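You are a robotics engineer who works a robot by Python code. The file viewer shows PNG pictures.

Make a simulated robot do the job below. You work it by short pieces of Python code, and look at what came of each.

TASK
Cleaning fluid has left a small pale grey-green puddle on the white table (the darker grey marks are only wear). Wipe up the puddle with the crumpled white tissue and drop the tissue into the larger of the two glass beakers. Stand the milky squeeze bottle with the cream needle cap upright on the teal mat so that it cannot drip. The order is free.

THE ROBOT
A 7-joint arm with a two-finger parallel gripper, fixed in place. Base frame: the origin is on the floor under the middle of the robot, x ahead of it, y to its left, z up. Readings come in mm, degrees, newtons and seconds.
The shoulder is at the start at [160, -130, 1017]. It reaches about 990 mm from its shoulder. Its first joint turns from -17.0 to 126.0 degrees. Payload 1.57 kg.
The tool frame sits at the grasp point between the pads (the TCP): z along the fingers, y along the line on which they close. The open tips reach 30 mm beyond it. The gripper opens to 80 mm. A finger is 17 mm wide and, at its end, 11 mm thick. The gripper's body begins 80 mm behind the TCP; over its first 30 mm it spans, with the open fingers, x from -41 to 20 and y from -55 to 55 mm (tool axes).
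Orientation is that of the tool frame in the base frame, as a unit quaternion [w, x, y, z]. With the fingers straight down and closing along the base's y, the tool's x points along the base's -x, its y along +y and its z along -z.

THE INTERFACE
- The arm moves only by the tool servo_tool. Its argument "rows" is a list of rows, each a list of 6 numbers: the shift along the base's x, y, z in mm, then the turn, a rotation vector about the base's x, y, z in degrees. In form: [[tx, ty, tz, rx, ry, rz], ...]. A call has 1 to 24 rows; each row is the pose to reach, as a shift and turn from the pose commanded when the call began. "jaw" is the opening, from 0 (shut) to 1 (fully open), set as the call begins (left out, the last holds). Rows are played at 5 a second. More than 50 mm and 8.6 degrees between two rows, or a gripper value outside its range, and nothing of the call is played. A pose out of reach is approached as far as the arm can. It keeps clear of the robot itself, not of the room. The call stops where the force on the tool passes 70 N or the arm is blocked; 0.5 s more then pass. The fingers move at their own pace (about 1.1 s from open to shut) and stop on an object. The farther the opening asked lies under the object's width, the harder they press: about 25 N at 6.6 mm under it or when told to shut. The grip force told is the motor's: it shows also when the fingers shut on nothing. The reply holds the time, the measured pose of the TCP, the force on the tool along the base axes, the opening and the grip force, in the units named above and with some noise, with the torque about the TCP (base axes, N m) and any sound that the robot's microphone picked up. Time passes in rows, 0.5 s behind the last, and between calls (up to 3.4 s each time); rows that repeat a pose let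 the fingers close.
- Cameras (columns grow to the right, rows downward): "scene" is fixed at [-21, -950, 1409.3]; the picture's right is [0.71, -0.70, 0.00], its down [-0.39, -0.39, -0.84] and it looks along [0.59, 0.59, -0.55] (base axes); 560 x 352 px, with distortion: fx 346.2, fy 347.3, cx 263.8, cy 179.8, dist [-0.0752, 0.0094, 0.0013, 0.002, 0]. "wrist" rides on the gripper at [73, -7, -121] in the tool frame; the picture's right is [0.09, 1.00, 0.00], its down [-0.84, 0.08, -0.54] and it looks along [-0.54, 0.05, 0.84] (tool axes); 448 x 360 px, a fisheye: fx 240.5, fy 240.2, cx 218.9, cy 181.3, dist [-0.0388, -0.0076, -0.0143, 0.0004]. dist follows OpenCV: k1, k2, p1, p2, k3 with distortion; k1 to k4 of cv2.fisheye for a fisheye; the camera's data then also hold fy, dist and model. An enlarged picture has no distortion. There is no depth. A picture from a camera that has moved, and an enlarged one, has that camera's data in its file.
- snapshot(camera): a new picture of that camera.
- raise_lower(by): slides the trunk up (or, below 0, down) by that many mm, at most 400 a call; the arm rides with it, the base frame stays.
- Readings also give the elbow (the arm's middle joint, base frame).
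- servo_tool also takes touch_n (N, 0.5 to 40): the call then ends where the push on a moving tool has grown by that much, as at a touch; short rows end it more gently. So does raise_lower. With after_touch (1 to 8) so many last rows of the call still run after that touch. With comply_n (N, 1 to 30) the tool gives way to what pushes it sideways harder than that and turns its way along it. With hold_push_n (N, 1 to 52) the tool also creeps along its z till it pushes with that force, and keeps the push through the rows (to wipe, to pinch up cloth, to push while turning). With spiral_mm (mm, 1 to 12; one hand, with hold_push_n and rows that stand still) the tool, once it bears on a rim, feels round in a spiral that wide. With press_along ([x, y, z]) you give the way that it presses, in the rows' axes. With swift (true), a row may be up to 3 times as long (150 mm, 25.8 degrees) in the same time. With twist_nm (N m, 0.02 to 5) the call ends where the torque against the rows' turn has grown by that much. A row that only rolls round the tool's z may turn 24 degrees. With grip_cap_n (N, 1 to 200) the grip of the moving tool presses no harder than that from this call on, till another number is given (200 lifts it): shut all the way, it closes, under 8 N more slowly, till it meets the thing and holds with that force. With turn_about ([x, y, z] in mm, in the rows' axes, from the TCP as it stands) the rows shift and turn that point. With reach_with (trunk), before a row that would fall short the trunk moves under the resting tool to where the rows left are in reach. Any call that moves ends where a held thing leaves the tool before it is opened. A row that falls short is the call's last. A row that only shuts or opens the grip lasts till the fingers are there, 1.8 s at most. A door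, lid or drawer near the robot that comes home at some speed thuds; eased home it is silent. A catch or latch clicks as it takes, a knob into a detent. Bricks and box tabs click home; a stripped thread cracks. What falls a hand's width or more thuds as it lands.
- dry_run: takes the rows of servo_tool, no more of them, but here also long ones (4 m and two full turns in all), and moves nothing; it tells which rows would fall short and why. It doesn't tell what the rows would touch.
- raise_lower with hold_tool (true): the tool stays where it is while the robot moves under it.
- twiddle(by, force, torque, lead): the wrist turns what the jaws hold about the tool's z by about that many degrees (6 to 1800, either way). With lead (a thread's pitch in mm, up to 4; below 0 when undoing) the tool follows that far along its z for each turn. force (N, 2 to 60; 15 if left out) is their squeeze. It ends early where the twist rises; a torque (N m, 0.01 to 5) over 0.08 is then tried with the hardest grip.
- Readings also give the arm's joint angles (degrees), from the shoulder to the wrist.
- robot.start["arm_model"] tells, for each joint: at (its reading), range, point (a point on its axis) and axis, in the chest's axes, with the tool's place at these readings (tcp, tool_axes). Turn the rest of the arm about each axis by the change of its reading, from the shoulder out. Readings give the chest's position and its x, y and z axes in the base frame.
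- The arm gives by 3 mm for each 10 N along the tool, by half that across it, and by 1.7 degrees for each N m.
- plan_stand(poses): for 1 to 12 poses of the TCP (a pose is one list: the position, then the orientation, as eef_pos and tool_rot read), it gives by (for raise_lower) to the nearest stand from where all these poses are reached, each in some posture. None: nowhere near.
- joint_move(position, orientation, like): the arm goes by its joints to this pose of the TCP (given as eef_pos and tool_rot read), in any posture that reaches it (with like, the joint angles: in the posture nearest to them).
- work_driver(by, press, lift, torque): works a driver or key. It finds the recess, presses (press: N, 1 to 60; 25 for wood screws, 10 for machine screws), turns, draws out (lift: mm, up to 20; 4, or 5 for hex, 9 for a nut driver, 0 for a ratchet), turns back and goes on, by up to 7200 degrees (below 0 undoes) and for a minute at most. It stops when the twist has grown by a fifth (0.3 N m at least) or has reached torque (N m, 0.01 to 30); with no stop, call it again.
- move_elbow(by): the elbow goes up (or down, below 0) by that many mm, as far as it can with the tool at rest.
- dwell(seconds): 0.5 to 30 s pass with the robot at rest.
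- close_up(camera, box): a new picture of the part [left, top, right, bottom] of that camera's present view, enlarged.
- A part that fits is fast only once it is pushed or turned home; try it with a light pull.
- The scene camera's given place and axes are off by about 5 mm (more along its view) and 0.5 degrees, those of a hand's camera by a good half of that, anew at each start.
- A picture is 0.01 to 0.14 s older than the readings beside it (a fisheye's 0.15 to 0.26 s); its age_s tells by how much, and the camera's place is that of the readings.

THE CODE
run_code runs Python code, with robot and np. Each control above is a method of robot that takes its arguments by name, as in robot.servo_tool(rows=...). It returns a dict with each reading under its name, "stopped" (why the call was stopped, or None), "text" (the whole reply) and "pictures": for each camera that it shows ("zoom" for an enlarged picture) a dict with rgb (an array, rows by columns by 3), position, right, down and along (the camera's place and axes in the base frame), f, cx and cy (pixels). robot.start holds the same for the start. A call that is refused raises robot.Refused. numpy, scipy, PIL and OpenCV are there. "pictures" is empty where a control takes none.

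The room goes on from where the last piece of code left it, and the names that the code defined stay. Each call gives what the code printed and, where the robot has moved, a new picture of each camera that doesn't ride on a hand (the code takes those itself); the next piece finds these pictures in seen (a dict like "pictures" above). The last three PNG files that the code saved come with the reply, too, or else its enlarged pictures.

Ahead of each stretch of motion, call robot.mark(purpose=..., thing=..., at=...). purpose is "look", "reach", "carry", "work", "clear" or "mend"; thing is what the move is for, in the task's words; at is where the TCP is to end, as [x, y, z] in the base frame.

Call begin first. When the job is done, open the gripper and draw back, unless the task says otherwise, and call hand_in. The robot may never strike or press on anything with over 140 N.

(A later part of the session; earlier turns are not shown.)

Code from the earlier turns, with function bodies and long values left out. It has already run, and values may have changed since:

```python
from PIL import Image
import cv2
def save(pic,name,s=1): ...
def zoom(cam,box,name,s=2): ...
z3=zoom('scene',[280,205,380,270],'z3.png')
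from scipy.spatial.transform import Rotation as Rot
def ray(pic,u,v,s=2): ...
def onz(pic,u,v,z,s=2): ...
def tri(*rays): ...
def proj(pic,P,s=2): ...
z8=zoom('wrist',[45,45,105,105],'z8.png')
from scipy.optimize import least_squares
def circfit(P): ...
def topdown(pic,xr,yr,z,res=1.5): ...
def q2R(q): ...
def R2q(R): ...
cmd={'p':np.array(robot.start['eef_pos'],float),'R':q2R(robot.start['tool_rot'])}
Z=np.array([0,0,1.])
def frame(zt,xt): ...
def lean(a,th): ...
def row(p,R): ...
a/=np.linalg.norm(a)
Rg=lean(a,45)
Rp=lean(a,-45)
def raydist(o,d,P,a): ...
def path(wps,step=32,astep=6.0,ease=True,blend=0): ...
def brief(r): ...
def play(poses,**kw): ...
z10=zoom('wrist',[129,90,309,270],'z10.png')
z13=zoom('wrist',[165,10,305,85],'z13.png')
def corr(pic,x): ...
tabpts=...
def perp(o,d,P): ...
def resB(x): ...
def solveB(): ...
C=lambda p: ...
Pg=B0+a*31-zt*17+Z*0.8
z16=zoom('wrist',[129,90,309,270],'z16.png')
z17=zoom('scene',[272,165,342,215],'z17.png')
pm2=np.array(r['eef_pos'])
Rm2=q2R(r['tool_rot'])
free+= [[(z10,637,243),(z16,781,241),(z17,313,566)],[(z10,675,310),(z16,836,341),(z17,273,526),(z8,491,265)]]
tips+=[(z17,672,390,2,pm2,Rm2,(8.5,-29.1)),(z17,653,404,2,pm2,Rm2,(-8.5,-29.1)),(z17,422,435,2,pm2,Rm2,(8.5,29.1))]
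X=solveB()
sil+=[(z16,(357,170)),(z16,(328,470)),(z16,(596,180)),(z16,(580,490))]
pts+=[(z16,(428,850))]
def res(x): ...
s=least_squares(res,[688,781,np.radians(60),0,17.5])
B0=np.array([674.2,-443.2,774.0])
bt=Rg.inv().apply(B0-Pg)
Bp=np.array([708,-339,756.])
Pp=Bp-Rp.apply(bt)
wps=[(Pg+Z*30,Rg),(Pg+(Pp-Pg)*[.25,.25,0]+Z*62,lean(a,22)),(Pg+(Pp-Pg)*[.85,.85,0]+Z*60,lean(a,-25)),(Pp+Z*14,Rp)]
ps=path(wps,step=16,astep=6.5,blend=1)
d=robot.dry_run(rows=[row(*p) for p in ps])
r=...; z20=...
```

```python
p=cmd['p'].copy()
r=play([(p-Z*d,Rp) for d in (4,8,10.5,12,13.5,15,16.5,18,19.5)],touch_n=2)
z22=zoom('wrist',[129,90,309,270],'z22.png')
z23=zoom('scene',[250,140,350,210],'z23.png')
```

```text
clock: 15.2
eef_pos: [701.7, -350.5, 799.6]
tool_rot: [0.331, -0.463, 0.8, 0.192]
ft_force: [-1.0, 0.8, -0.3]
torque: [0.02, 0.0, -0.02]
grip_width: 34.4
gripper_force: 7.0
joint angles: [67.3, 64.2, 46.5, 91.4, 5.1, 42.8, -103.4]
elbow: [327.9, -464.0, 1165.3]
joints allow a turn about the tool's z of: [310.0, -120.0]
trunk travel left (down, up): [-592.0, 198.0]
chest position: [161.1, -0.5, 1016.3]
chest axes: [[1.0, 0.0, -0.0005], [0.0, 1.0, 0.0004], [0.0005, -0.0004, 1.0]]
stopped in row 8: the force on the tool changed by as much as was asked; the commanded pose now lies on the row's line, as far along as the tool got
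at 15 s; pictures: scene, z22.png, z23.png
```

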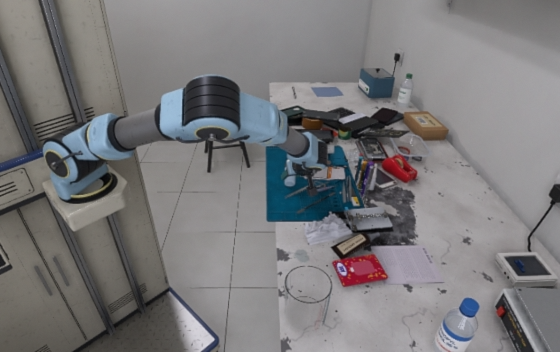

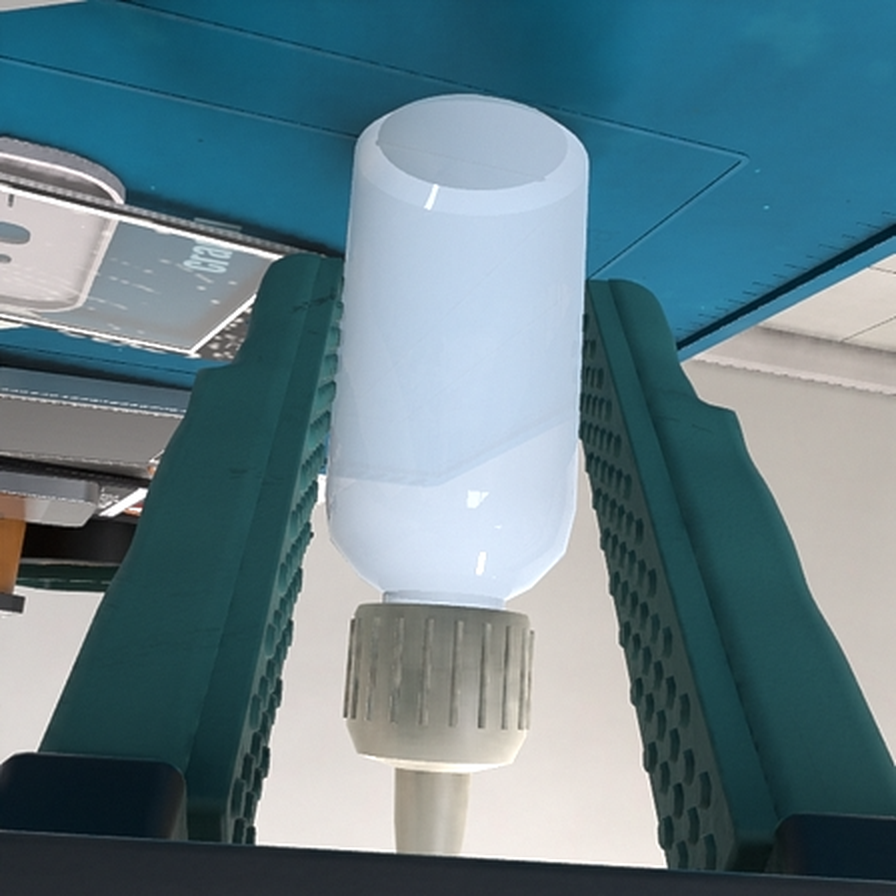

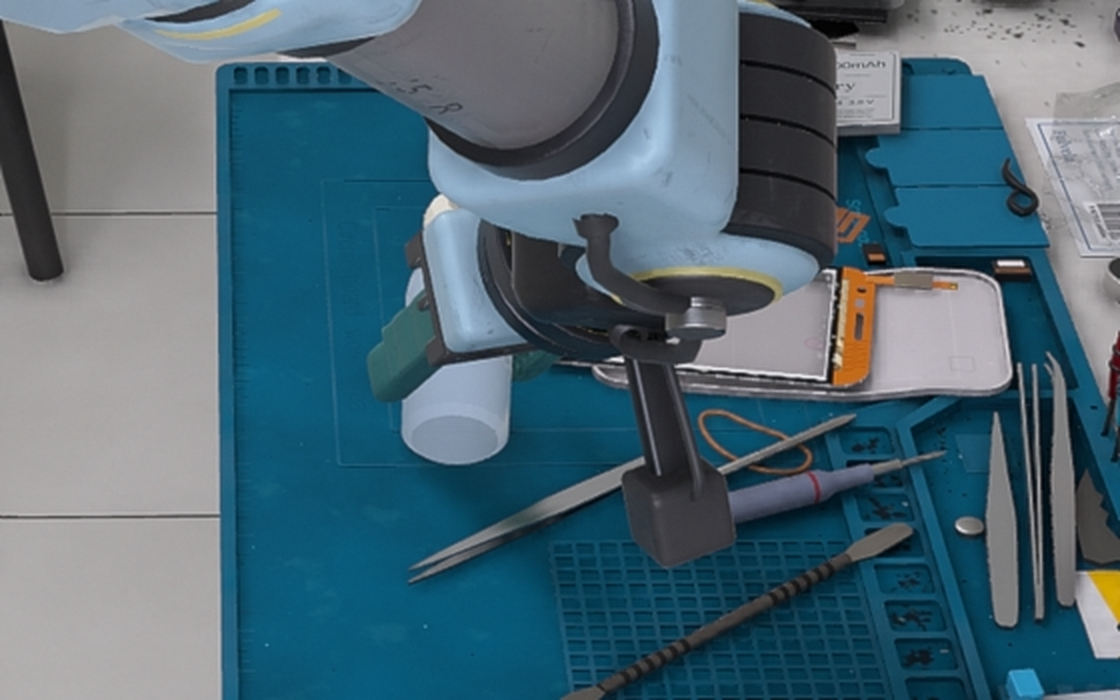

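```python
cmd['R']=Rp;cmd['p']=np.array([Pp[0],Pp[1],799.0])
for nm,u,v in [('c1',(342,429),(583,419)),('c2',(800,300),(84,376)),('c3',(603,89),(120,635)),('c4',(285,235),(504,677))]:
    print(nm,tri(ray(C(z3),*u),ray(C(z13),*v)))
ah=np.array([np.cos(np.radians(62)),np.sin(np.radians(62)),0]);Rt=lean(ah,0)
Pt=np.array([607,-555,850.])
back=cmd['p']-Rp.apply([0,0,55])
robot.mark(purpose='clear',thing='milky squeeze bottle',at=[float(v) for v in back])
r=play([(cmd['p'],Rp)],jaw=1.0)
ps=path([(back,Rp),(Pt+a*110+Z*12,lean(a,-18)),(Pt,Rt)],step=24,astep=6,blend=1)
d=robot.dry_run(rows=[row(*p) for p in ps]);print(len(ps),d['text'])
if 'every row' in d['text']:
    robot.mark(purpose='reach',thing='crumpled white tissue',at=[607,-555,783])
    r=play(ps)
    w3=robot.snapshot(camera='wrist')['pictures']['wrist'];save(w3,'w.png',2)
    z24=zoom('wrist',[119,30,319,230],'z24.png')
    z25=zoom('scene',[250,140,400,270],'z25.png')
```

```text
c1 (array([ 536.8, -561.3,  755.3]), [0.9, 0.9])
c2 (array([ 653. , -617.5,  758.9]), [0.2, 0.2])
c3 (array([ 677.7, -537.5,  767.9]), [0.2, 0.2])
c4 (array([ 588.7, -502.6,  749.6]), [0.9, 0.9])
clock: 16.2
eef_pos: [701.8, -350.5, 799.9]
tool_rot: [0.331, -0.463, 0.799, 0.193]
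ft_force: [-0.4, 0.0, -0.3]
mean force: [0.32, -0.02, 0.19]
torque: [0.01, -0.02, -0.03]
grip_width: 79.7
gripper_force: 0.0
joint angles: [67.2, 64.2, 46.5, 91.4, 5.1, 42.9, -103.3]
elbow: [327.9, -464.0, 1165.3]
joints allow a turn about the tool's z of: [310.0, -120.0]
trunk travel left (down, up): [-592.0, 198.0]
chest position: [161.1, -0.5, 1016.3]
chest axes: [[1.0, 0.0, -0.0005], [0.0, 1.0, 0.0004], [0.0005, -0.0004, 1.0]]
14 every row is in reach
clock: 19.4
eef_pos: [606.8, -558.7, 849.6]
tool_rot: [0.0, -0.515, 0.857, 0.0]
ft_force: [0.8, 0.9, 0.5]
torque: [0.02, -0.01, 0.01]
grip_width: 79.7
gripper_force: 0.1
joint angles: [57.8, 48.0, 22.7, 82.9, -20.9, 53.3, -91.3]
elbow: [343.2, -398.1, 1257.8]
joints allow a turn about the tool's z of: [310.0, -100.0]
trunk travel left (down, up): [-592.0, 198.0]
chest position: [161.1, -0.5, 1016.3]
chest axes: [[1.0, 0.0, -0.0005], [0.0, 1.0, 0.0004], [0.0005, -0.0004, 1.0]]
at 19 s; pictures: scene, w.png, z24.png, z25.png
```

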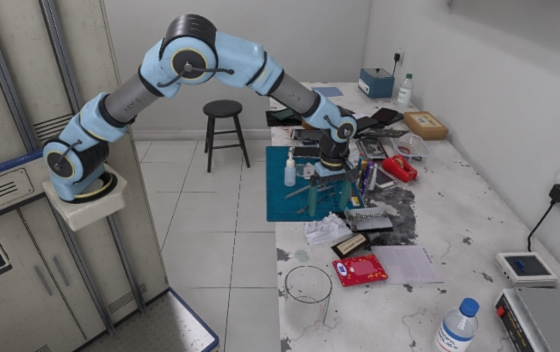

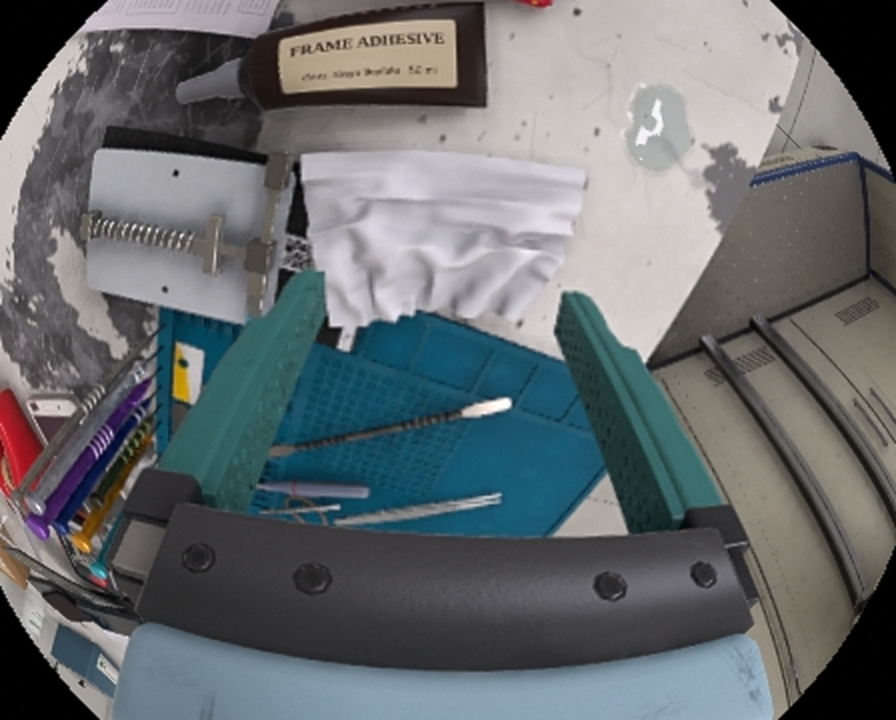

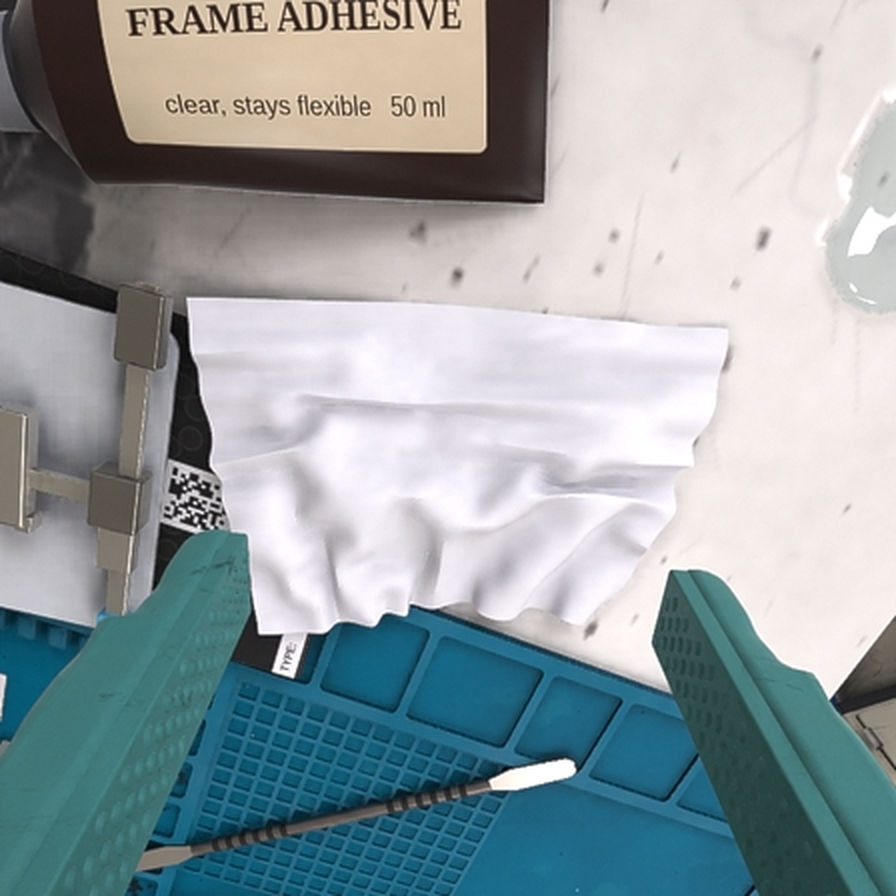

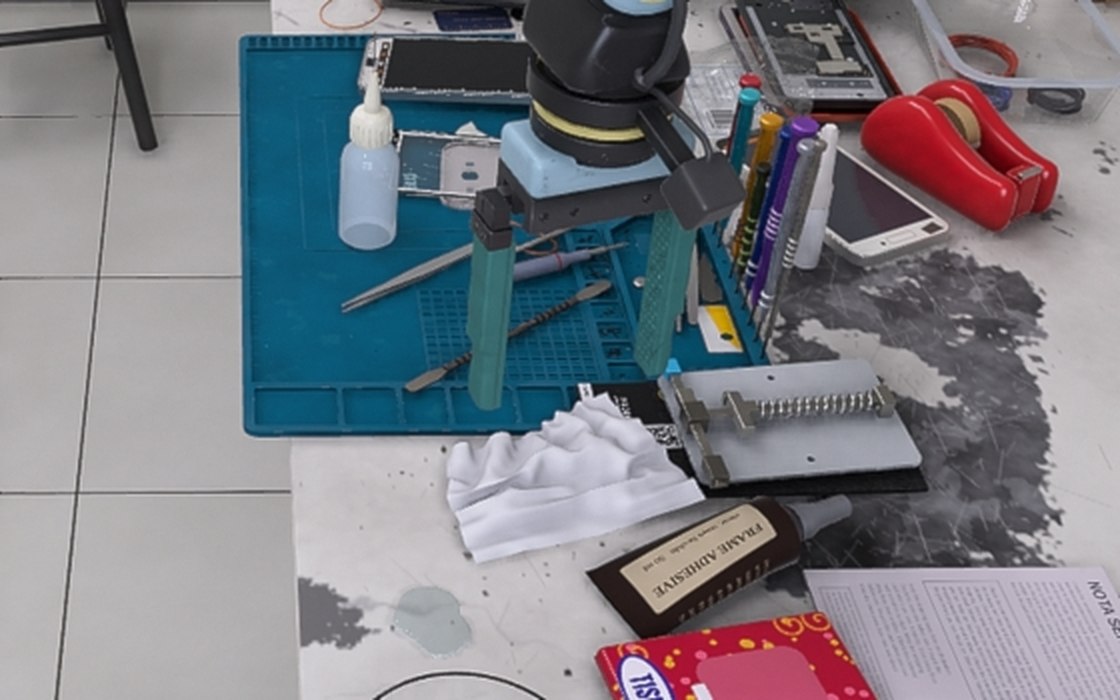

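```python
pm3=np.array(r['eef_pos']);Rm3=q2R(r['tool_rot'])
tabpts[0].append((z24,591,629));tabpts[2].append((z24,763,238));
free[5].append((z24,545,203))
free[2]+= [(z20,745,62),(z22,748,159)]
free.append([(z3,342,429),(z13,583,419),(z24,727,328)])
free.append([(z3,800,300),(z13,84,376),(z24,188,297)])
free.append([(z3,603,89),(z13,120,635),(z24,259,635)])
free.append([(z3,541,70),(z13,160,717),(z24,299,682)])
X=solveB()
z26=zoom('wrist',[130,10,370,200],'z26.png')
im=topdown(C(z26),(440,720),(-680,-460),757,3.5)
def dpt(im,P,xr=(440,720),yr=(-680,-460),res=3.5): return (int((yr[1]-P[1])*res),int((xr[1]-P[0])*res))
Pc=np.array([604,-559,0.])
for sy in (-1,1):
    q=[dpt(im,Pc+Rt.apply([x_,sy*y_,0])) for x_,y_ in ((8.5,35),(8.5,46),(-8.5,46),(-8.5,35))]
    cv2.polylines(im,[np.array(q)],True,(255,0,0),2)
Image.fromarray(im).save('t1.png')
z27=zoom('scene',[295,205,365,250],'z27.png')
```

```text
scene [ 5.57  7.35 -2.45 -0.38 -0.05  0.5 ] wrist [-1.03 -0.11  2.8   0.01 -0.13  0.04] L 32.11897687599661 table 746.4377355530276 rms 0.8468343245886998 max 3.559053759623916 sd [0.74 0.58]
[[ 731.37 -346.03  767.6 ]
 [ 745.15 -321.77  769.01]
 [ 671.95 -319.55  749.53]
 [ 699.14 -318.45  749.02]
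 [ 609.52 -456.56  752.49]
 [ 565.47 -609.8   748.24]
 [ 624.2  -416.22  748.54]
 [ 626.33 -397.66  749.66]
 [ 532.65 -567.23  747.95]
 [ 649.47 -624.6   751.8 ]
 [ 675.1  -543.27  760.69]
 [ 674.51 -523.01  756.1 ]]
at 19 s; pictures: z26.png, t1.png, z27.png
```

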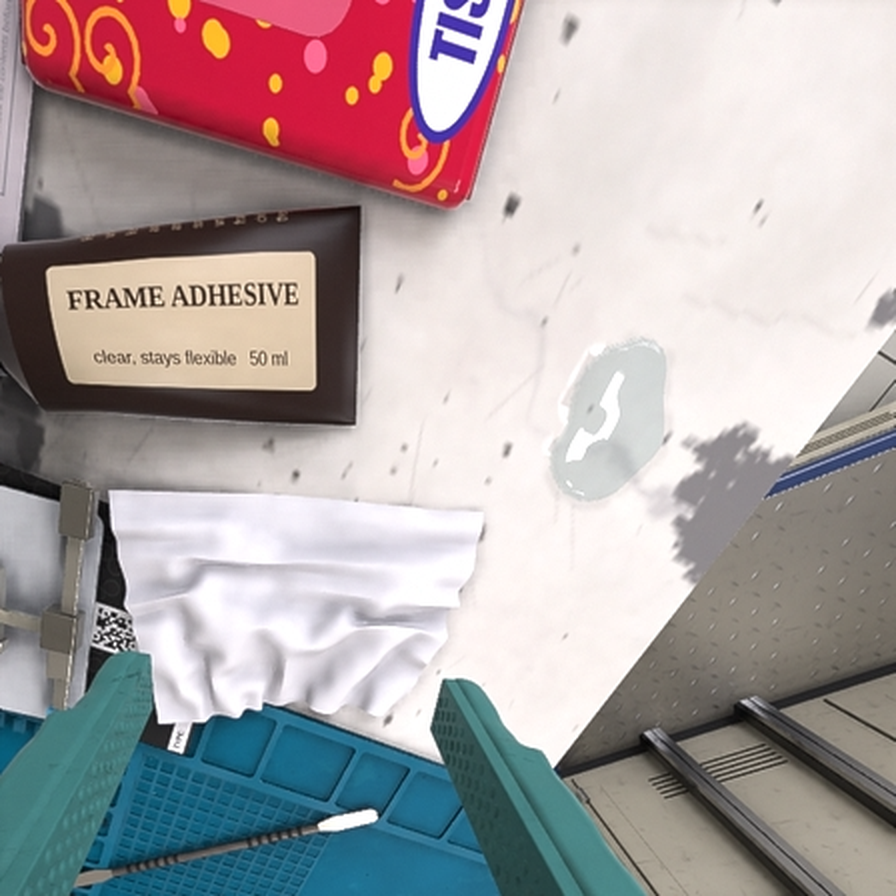

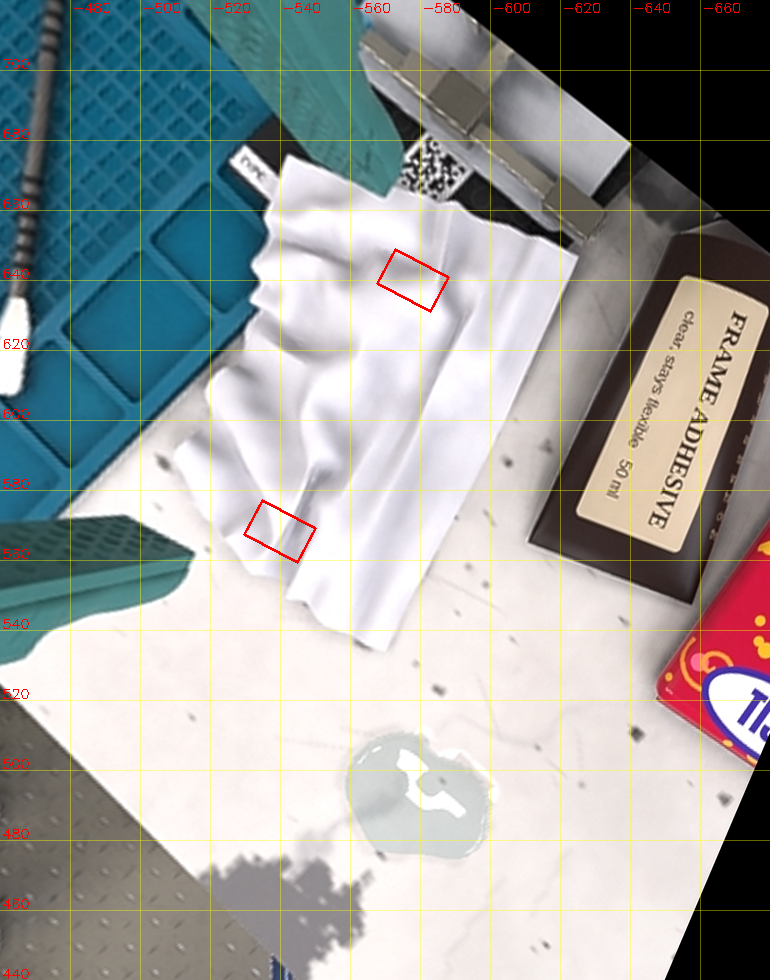

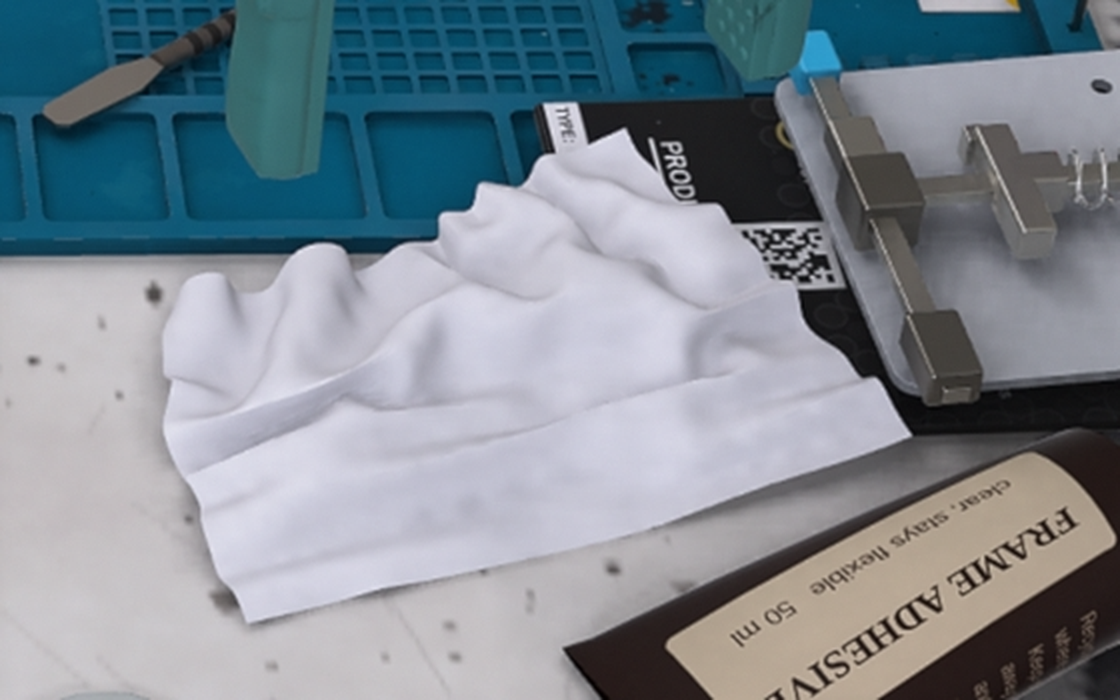

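```python
cmd['p']=np.array([606.8,-557.5,850.])
Rt2=Rt*Rot.from_euler('x',3,degrees=True)
tipc=np.array([601,-559,752.5])
Pq=tipc-Rt2.apply([0,0,29]);print(Pq)
robot.mark(purpose='reach',thing='crumpled white tissue',at=[float(v) for v in Pq])
r=play(path([(Pq+Z*11,Rt2)],step=18),jaw=0.83)
r=play([(Pq+Z*d,Rt2) for d in (8,5.5,3.5,2,0.5,-1,-2.5,-4,-5.5)],touch_n=2)
z28=zoom('wrist',[119,70,319,270],'z28.png')
z29=zoom('scene',[290,195,370,250],'z29.png')
```

```text
[ 599.66 -558.29  781.46]
clock: 20.9
eef_pos: [599.5, -556.8, 794.0]
tool_rot: [0.012, -0.516, 0.856, -0.02]
ft_force: [0.1, 0.1, -0.7]
torque: [0.01, 0.0, -0.02]
grip_width: 66.3
gripper_force: 0.1
joint angles: [58.1, 50.6, 21.0, 88.0, -23.0, 42.9, -89.9]
elbow: [347.1, -407.4, 1244.2]
joints allow a turn about the tool's z of: [320.0, -110.0]
trunk travel left (down, up): [-592.0, 198.0]
chest position: [161.1, -0.6, 1016.3]
chest axes: [[1.0, 0.0, -0.0005], [0.0, 1.0, 0.0004], [0.0005, -0.0004, 1.0]]
clock: 22.5
eef_pos: [599.2, -555.8, 783.1]
tool_rot: [0.012, -0.516, 0.856, -0.021]
ft_force: [0.4, 0.4, 0.6]
torque: [-0.03, 0.0, 0.01]
grip_width: 66.3
gripper_force: 0.1
joint angles: [57.8, 51.4, 20.6, 88.2, -23.3, 41.8, -89.6]
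elbow: [349.2, -406.9, 1239.4]
joints allow a turn about the tool's z of: [320.0, -110.0]
trunk travel left (down, up): [-592.0, 198.0]
chest position: [161.1, -0.5, 1016.3]
chest axes: [[1.0, 0.0, -0.0005], [0.0, 1.0, 0.0004], [0.0005, -0.0004, 1.0]]
stopped in row 6: the force on the tool changed by as much as was asked; the commanded pose now lies on the row's line, as far along as the tool got
at 23 s; pictures: scene, z28.png, z29.png
```

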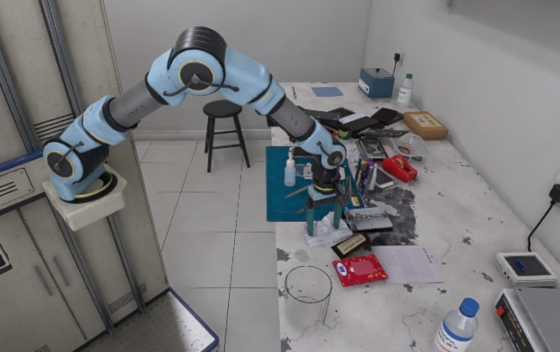

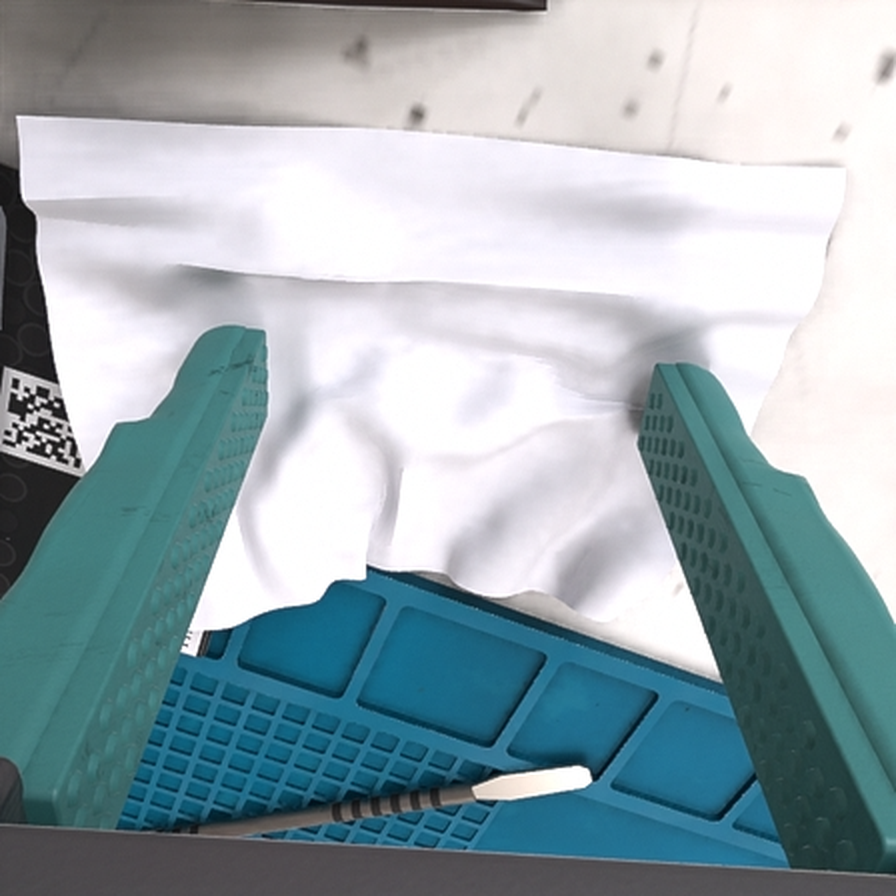

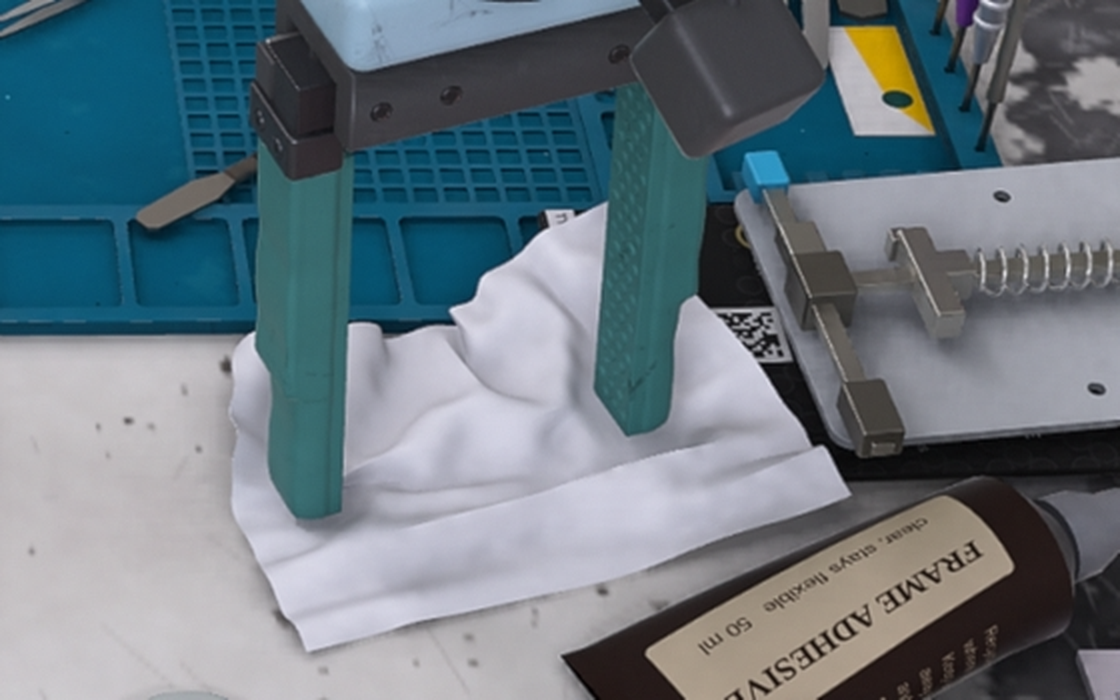

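```python
cmd['R']=Rt2;p=cmd['p'].copy()
r=play([(p-Z*d,Rt2) for d in (0.1,0.3,0.8,1.3,1.5,1.5)],jaw=0,grip_cap_n=200)
z30=zoom('wrist',[119,70,319,270],'z30.png')
z31=zoom('scene',[290,195,370,250],'z31.png')
```

```text
clock: 25.5
eef_pos: [599.0, -555.3, 782.7]
tool_rot: [0.011, -0.514, 0.857, -0.023]
ft_force: [0.3, 0.0, 0.1]
torque: [-0.02, 0.03, 0.02]
grip_width: 2.1
gripper_force: 24.8
joint angles: [57.7, 51.4, 20.6, 88.4, -23.4, 41.5, -89.3]
elbow: [351.2, -407.2, 1238.7]
joints allow a turn about the tool's z of: [320.0, -110.0]
trunk travel left (down, up): [-592.0, 198.0]
chest position: [161.1, -0.5, 1016.3]
chest axes: [[1.0, 0.0, -0.0005], [0.0, 1.0, 0.0004], [0.0005, -0.0004, 1.0]]
at 26 s; pictures: scene, z30.png, z31.png
```

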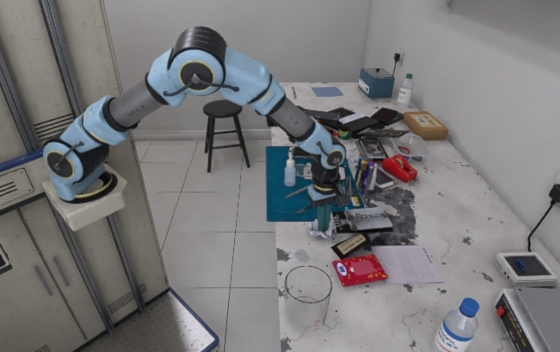

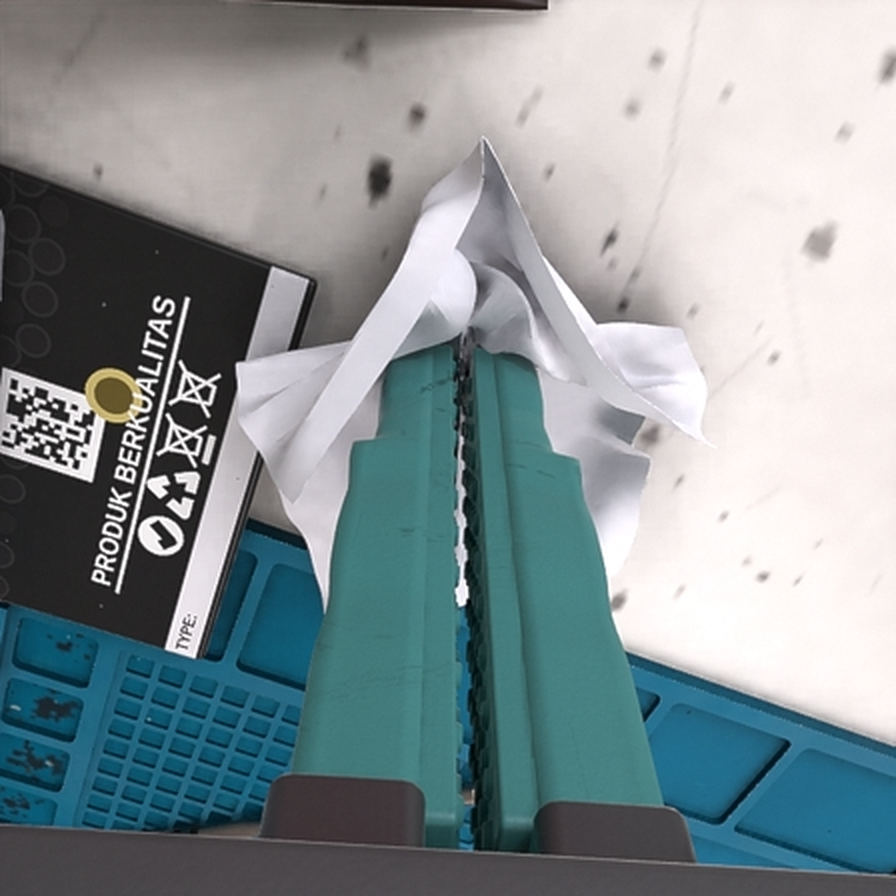

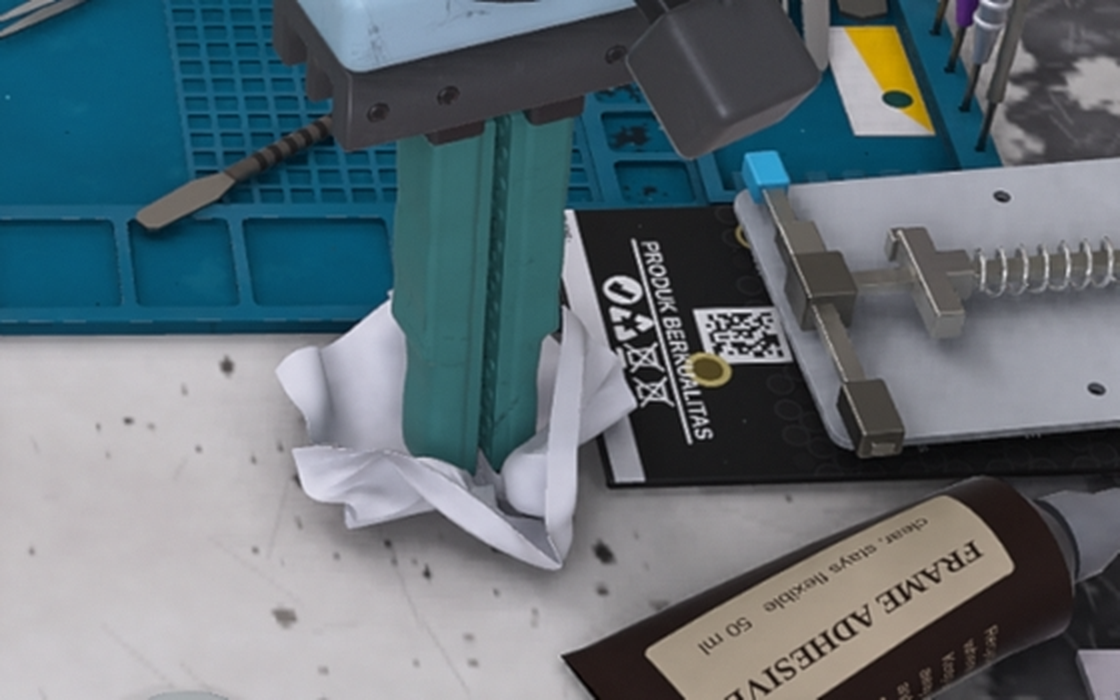

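```python
out=[(550,445),(562,490),(590,500),(630,485),(660,445),(670,390),(662,345),(630,338),(595,345),(570,380)]
O=np.array([onz(C(z26),u,v,749.5) for u,v in out]);pc=(O.max(0)+O.min(0))/2
e1=np.array([-.7071,-.7071,0]);e2=np.array([.7071,-.7071,0])
print(pc,((O-pc)@e1).min(),((O-pc)@e1).max(),((O-pc)@e2).min(),((O-pc)@e2).max())
print('edge',(onz(C(z26),700,580,749.5)-pc)@e2)
def hd(d): return lean(np.array([np.cos(np.radians(d)),np.sin(np.radians(d)),0]),0)
Rw=hd(15)
S0=pc-e1*32-e2*12;S0[2]=792
robot.mark(purpose='carry',thing='crumpled white tissue',at=[float(S0[0]),float(S0[1]),780])
p=cmd['p'].copy()
ps=path([(p+Z*25+(S0-p)*[.1,.1,0],hd(58)),(S0+Z*15-(S0-p)*[.15,.15,0],hd(20)),(S0,Rw)],step=16,astep=6.5,blend=1)
r=play(ps)
w4=robot.snapshot(camera='wrist')['pictures']['wrist'];save(w4,'w.png',2)
z32=zoom('wrist',[119,40,319,240],'z32.png')
z33=zoom('scene',[270,215,360,275],'z33.png')
```

```text
[ 488.74 -578.99  749.5 ] -22.512452609044473 22.170134201302748 -20.061861303408357 18.501415373777473
edge -64.50382643274321
clock: 28.1
eef_pos: [500.5, -547.5, 793.2]
tool_rot: [0.001, -0.133, 0.991, 0.001]
ft_force: [-0.1, 0.4, 0.7]
torque: [-0.01, -0.02, 0.03]
grip_width: 2.1
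gripper_force: 25.5
joint angles: [58.0, 42.9, 9.7, 102.1, -11.1, 36.0, -57.1]
elbow: [325.7, -385.7, 1284.5]
joints allow a turn about the tool's z of: [290.0, -150.0]
trunk travel left (down, up): [-592.0, 198.0]
chest position: [161.1, -0.5, 1016.3]
chest axes: [[1.0, 0.0, -0.0004], [0.0, 1.0, 0.0004], [0.0004, -0.0004, 1.0]]
at 28 s; pictures: scene, w.png, z32.png, z33.png
```

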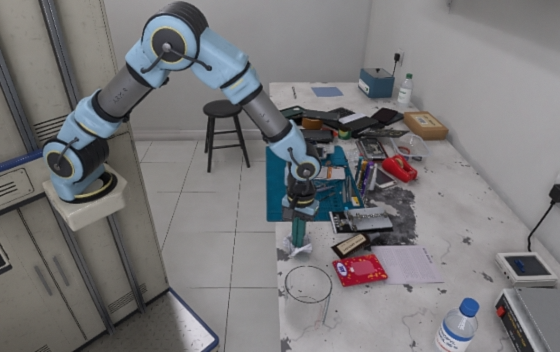

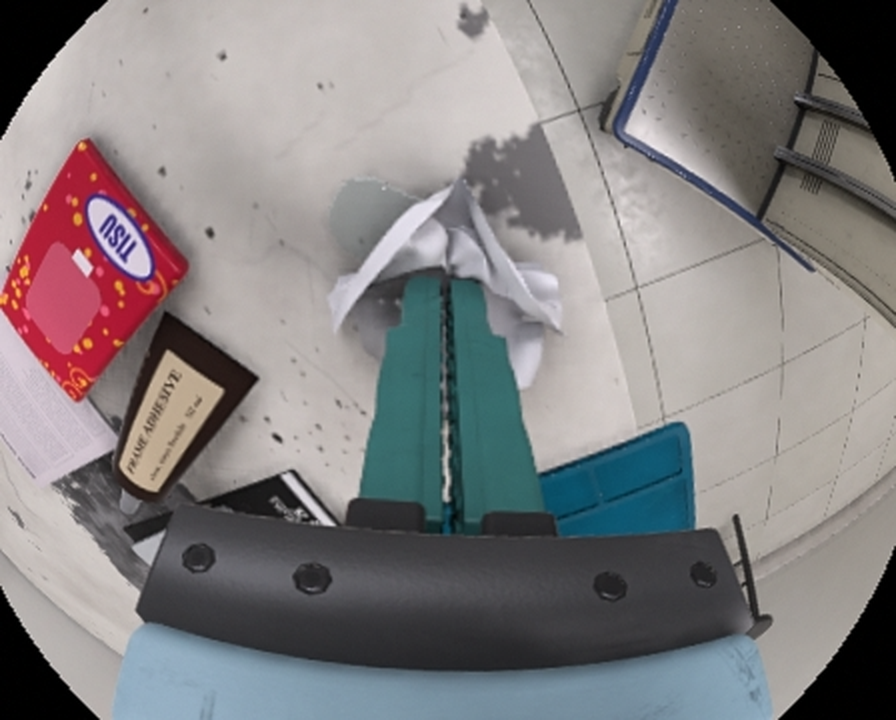

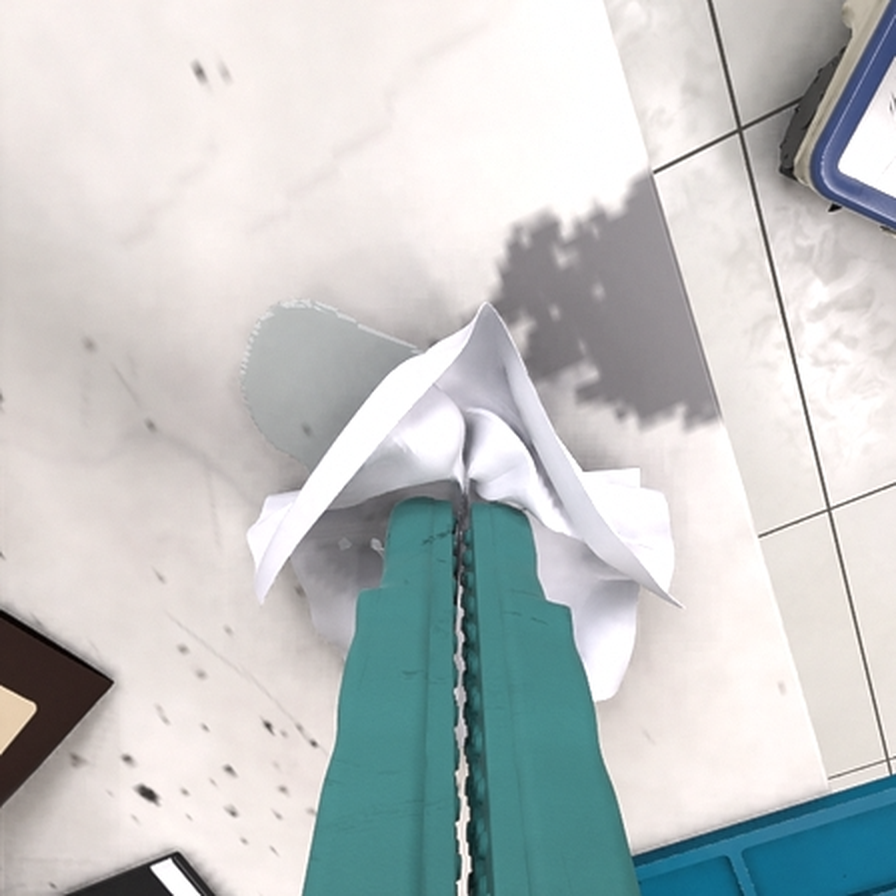

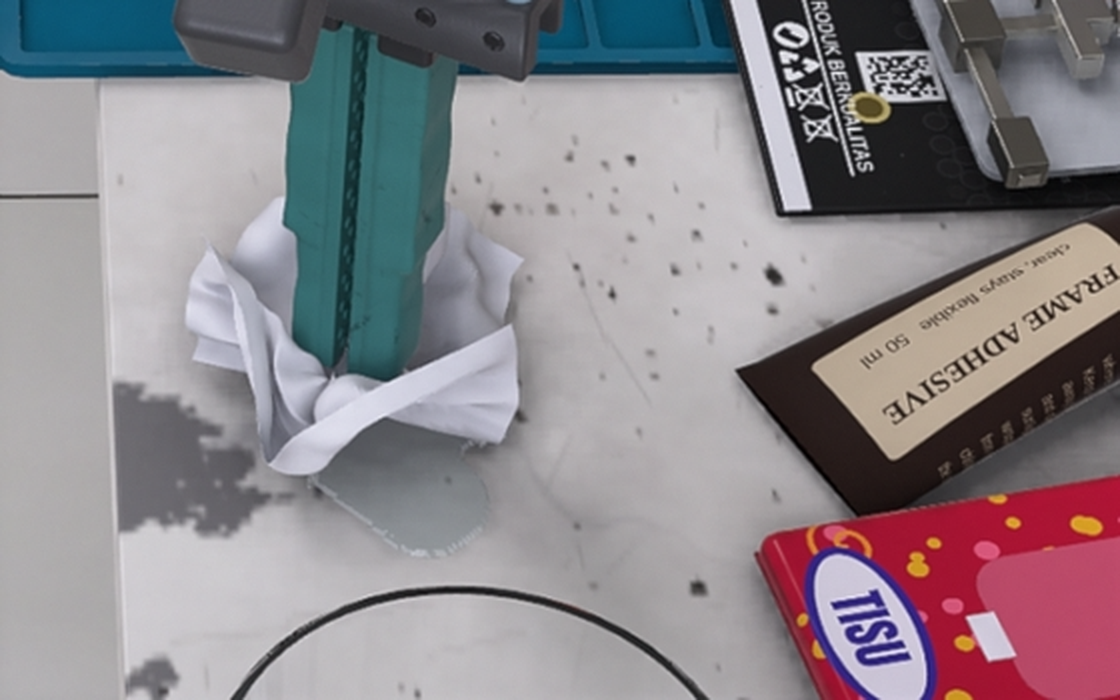

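```python
print([ (np.round((onz(C(z32),u,v,749.5)-pc)@e1,1),np.round((onz(C(z32),u,v,749.5)-pc)@e2,1)) for u,v in [(290,298),(242,370),(300,465),(420,350)]])
robot.mark(purpose='work',thing='puddle',at=[float(pc[0]),float(pc[1]),780])
p=cmd['p'].copy()
r=play([(p-Z*d,Rw) for d in (4,7,9.5,11.5,13,14.5,16,17.5,19)],touch_n=2.5)
cmd['R']=Rw
if r['stopped']:
    zw=cmd['p'][2]
    W=lambda s,t:(np.r_[(pc+e1*s+e2*t)[:2],zw],Rw)
    ps=path([W(30,-12),W(32,1),W(-34,1)],step=7,blend=1)
    print(len(ps))
    r=play(ps,hold_push_n=4)
z34=zoom('wrist',[119,40,319,240],'z34.png')
z35=zoom('scene',[270,215,360,275],'z35.png')
```

```text
[(np.float64(20.8), np.float64(-4.8)), (np.float64(13.6), np.float64(9.6)), (np.float64(-6.7), np.float64(9.0)), (np.float64(3.2), np.float64(-21.8))]
clock: 29.9
eef_pos: [503.3, -549.7, 782.6]
tool_rot: [0.0, -0.134, 0.991, 0.001]
ft_force: [0.1, -0.3, 0.3]
torque: [0.03, -0.02, 0.02]
grip_width: 2.1
gripper_force: 25.4
joint angles: [57.8, 44.0, 9.5, 101.8, -11.3, 35.2, -56.9]
elbow: [328.0, -388.1, 1278.8]
joints allow a turn about the tool's z of: [290.0, -150.0]
trunk travel left (down, up): [-592.0, 198.0]
chest position: [161.0, -0.5, 1016.3]
chest axes: [[1.0, 0.0, -0.0004], [0.0, 1.0, 0.0004], [0.0004, -0.0004, 1.0]]
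stopped in row 6: the force on the tool changed by as much as was asked; the commanded pose now lies on the row's line, as far along as the tool got
23
clock: 34.8
eef_pos: [511.8, -557.0, 782.5]
tool_rot: [-0.002, -0.129, 0.992, -0.002]
ft_force: [-0.5, -0.8, 3.0]
torque: [-0.01, 0.01, 0.0]
grip_width: 2.1
gripper_force: 24.8
joint angles: [57.0, 45.2, 9.3, 99.4, -11.4, 36.3, -56.0]
elbow: [335.9, -388.1, 1273.4]
joints allow a turn about the tool's z of: [280.0, -150.0]
trunk travel left (down, up): [-592.0, 198.0]
chest position: [161.0, -0.5, 1016.3]
chest axes: [[1.0, 0.0, -0.0004], [0.0, 1.0, 0.0004], [0.0004, -0.0004, 1.0]]
at 35 s; pictures: scene, z34.png, z35.png
```

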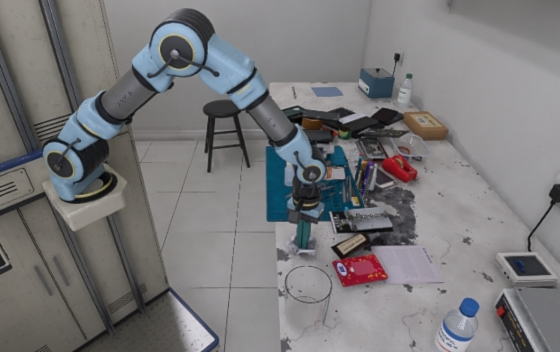

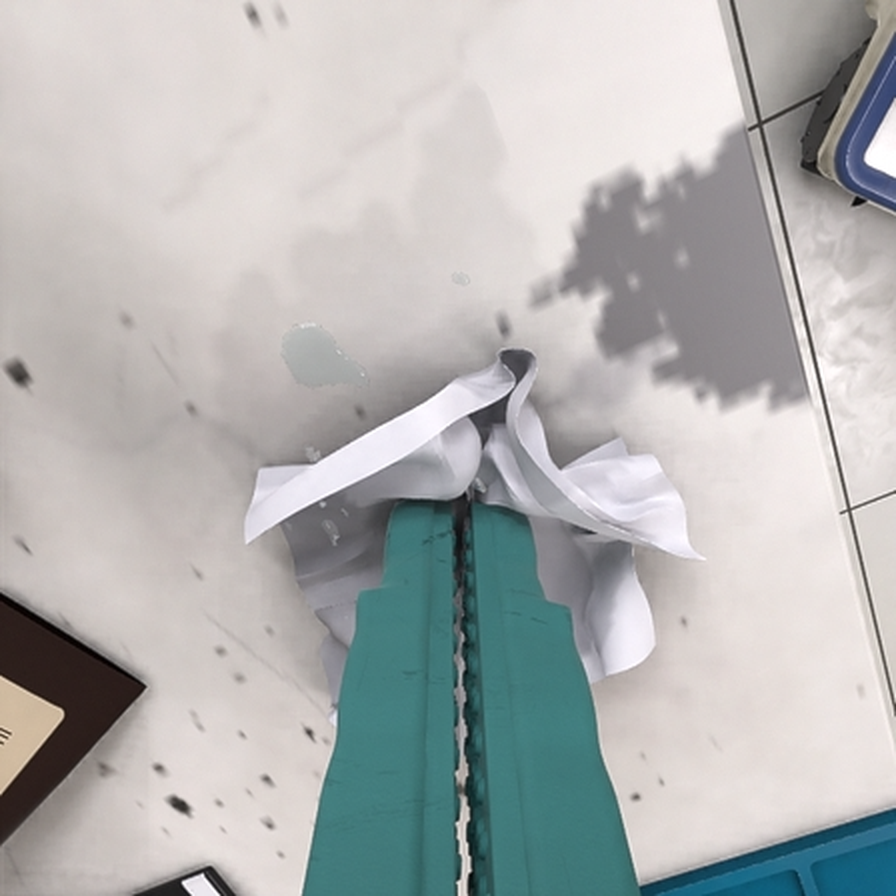

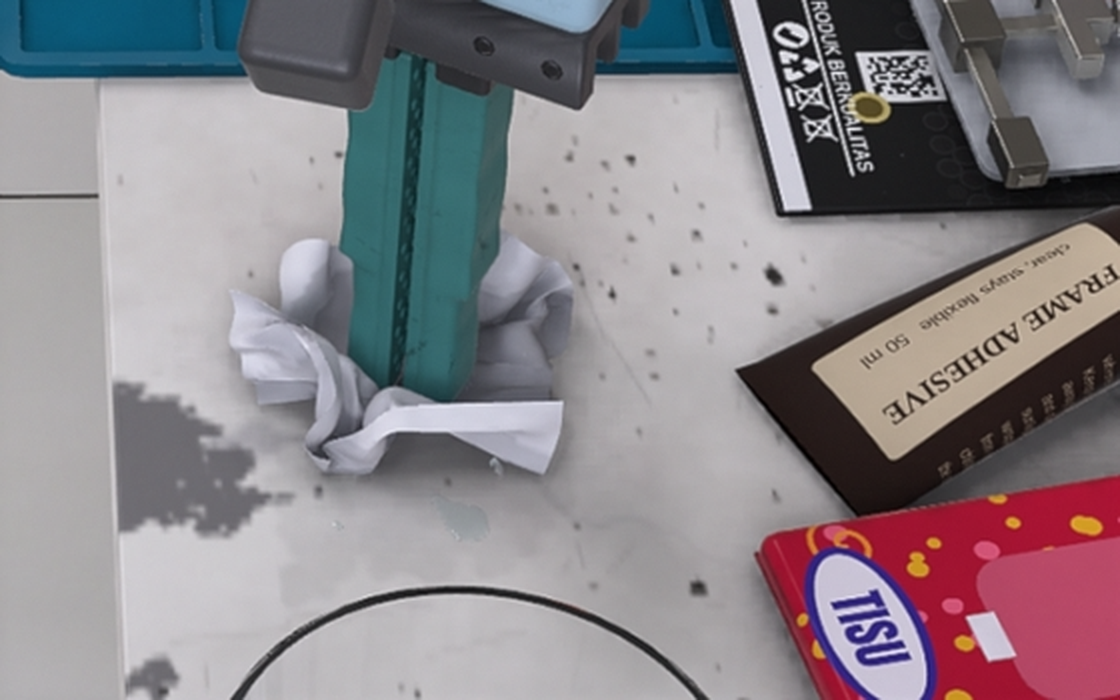

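```python
st=lambda pic,u,v:(round(float((onz(C(pic),u,v,750)-pc)@e1),1),round(float((onz(C(pic),u,v,750)-pc)@e2),1))
print([st(z34,u,v) for u,v in [(310,325),(282,355),(315,355),(365,380),(460,278),(313,455),(332,530),(470,90),(350,210),(225,300),(500,170)]])
print([st(z35,u,v) for u,v in [(465,520),(338,524),(496,465)]])
print((np.array(r['eef_pos'])-pc)@e1,(np.array(r['eef_pos'])-pc)@e2)
z36=zoom('wrist',[150,50,260,160],'z36.png')
```

```text
[(12.4, 4.8), (10.2, 11.6), (7.8, 6.5), (0.5, 0.7), (8.5, -21.0), (-7.5, 15.6), (-21.9, 19.7), (31.2, -32.9), (24.7, -9.5), (21.7, 15.6), (19.9, -32.9)]
[(14.1, 9.9), (15.2, -18.0), (-2.2, 18.4)]
-31.849684682186826 0.7572017733502184
at 35 s; pictures: z36.png
```

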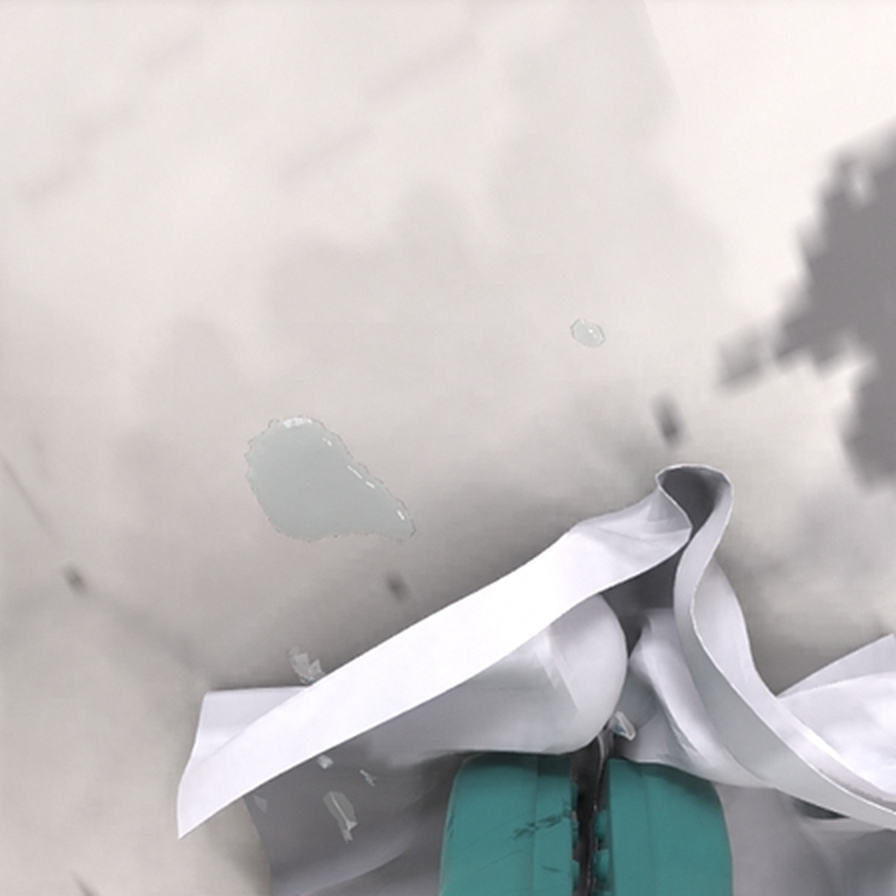

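```python
robot.mark(purpose='work',thing='puddle',at=[float(v) for v in W(-34,-10)[0]])
ps=path([W(-24,15),W(22,15),W(24,0),W(12,-17),W(-34,-10)],step=6.6,blend=1)
print(len(ps))
r=play(ps,hold_push_n=4)
z37=zoom('wrist',[119,40,319,240],'z34.png')
z38=zoom('scene',[270,215,360,275],'z35.png')
z39=zoom('wrist',[130,50,250,170],'z36.png')
```

```text
25
clock: 40.6
eef_pos: [503.4, -547.1, 782.4]
tool_rot: [-0.002, -0.128, 0.992, -0.001]
ft_force: [-0.5, -0.5, 2.7]
torque: [-0.03, 0.01, 0.01]
grip_width: 2.1
gripper_force: 25.1
joint angles: [57.2, 44.2, 9.2, 101.8, -11.6, 35.0, -55.8]
elbow: [331.3, -387.8, 1278.5]
joints allow a turn about the tool's z of: [290.0, -150.0]
trunk travel left (down, up): [-592.0, 198.0]
chest position: [161.0, -0.5, 1016.3]
chest axes: [[1.0, 0.0, -0.0004], [0.0, 1.0, 0.0004], [0.0004, -0.0004, 1.0]]
at 41 s; pictures: scene, z34.png, z35.png, z36.png
```

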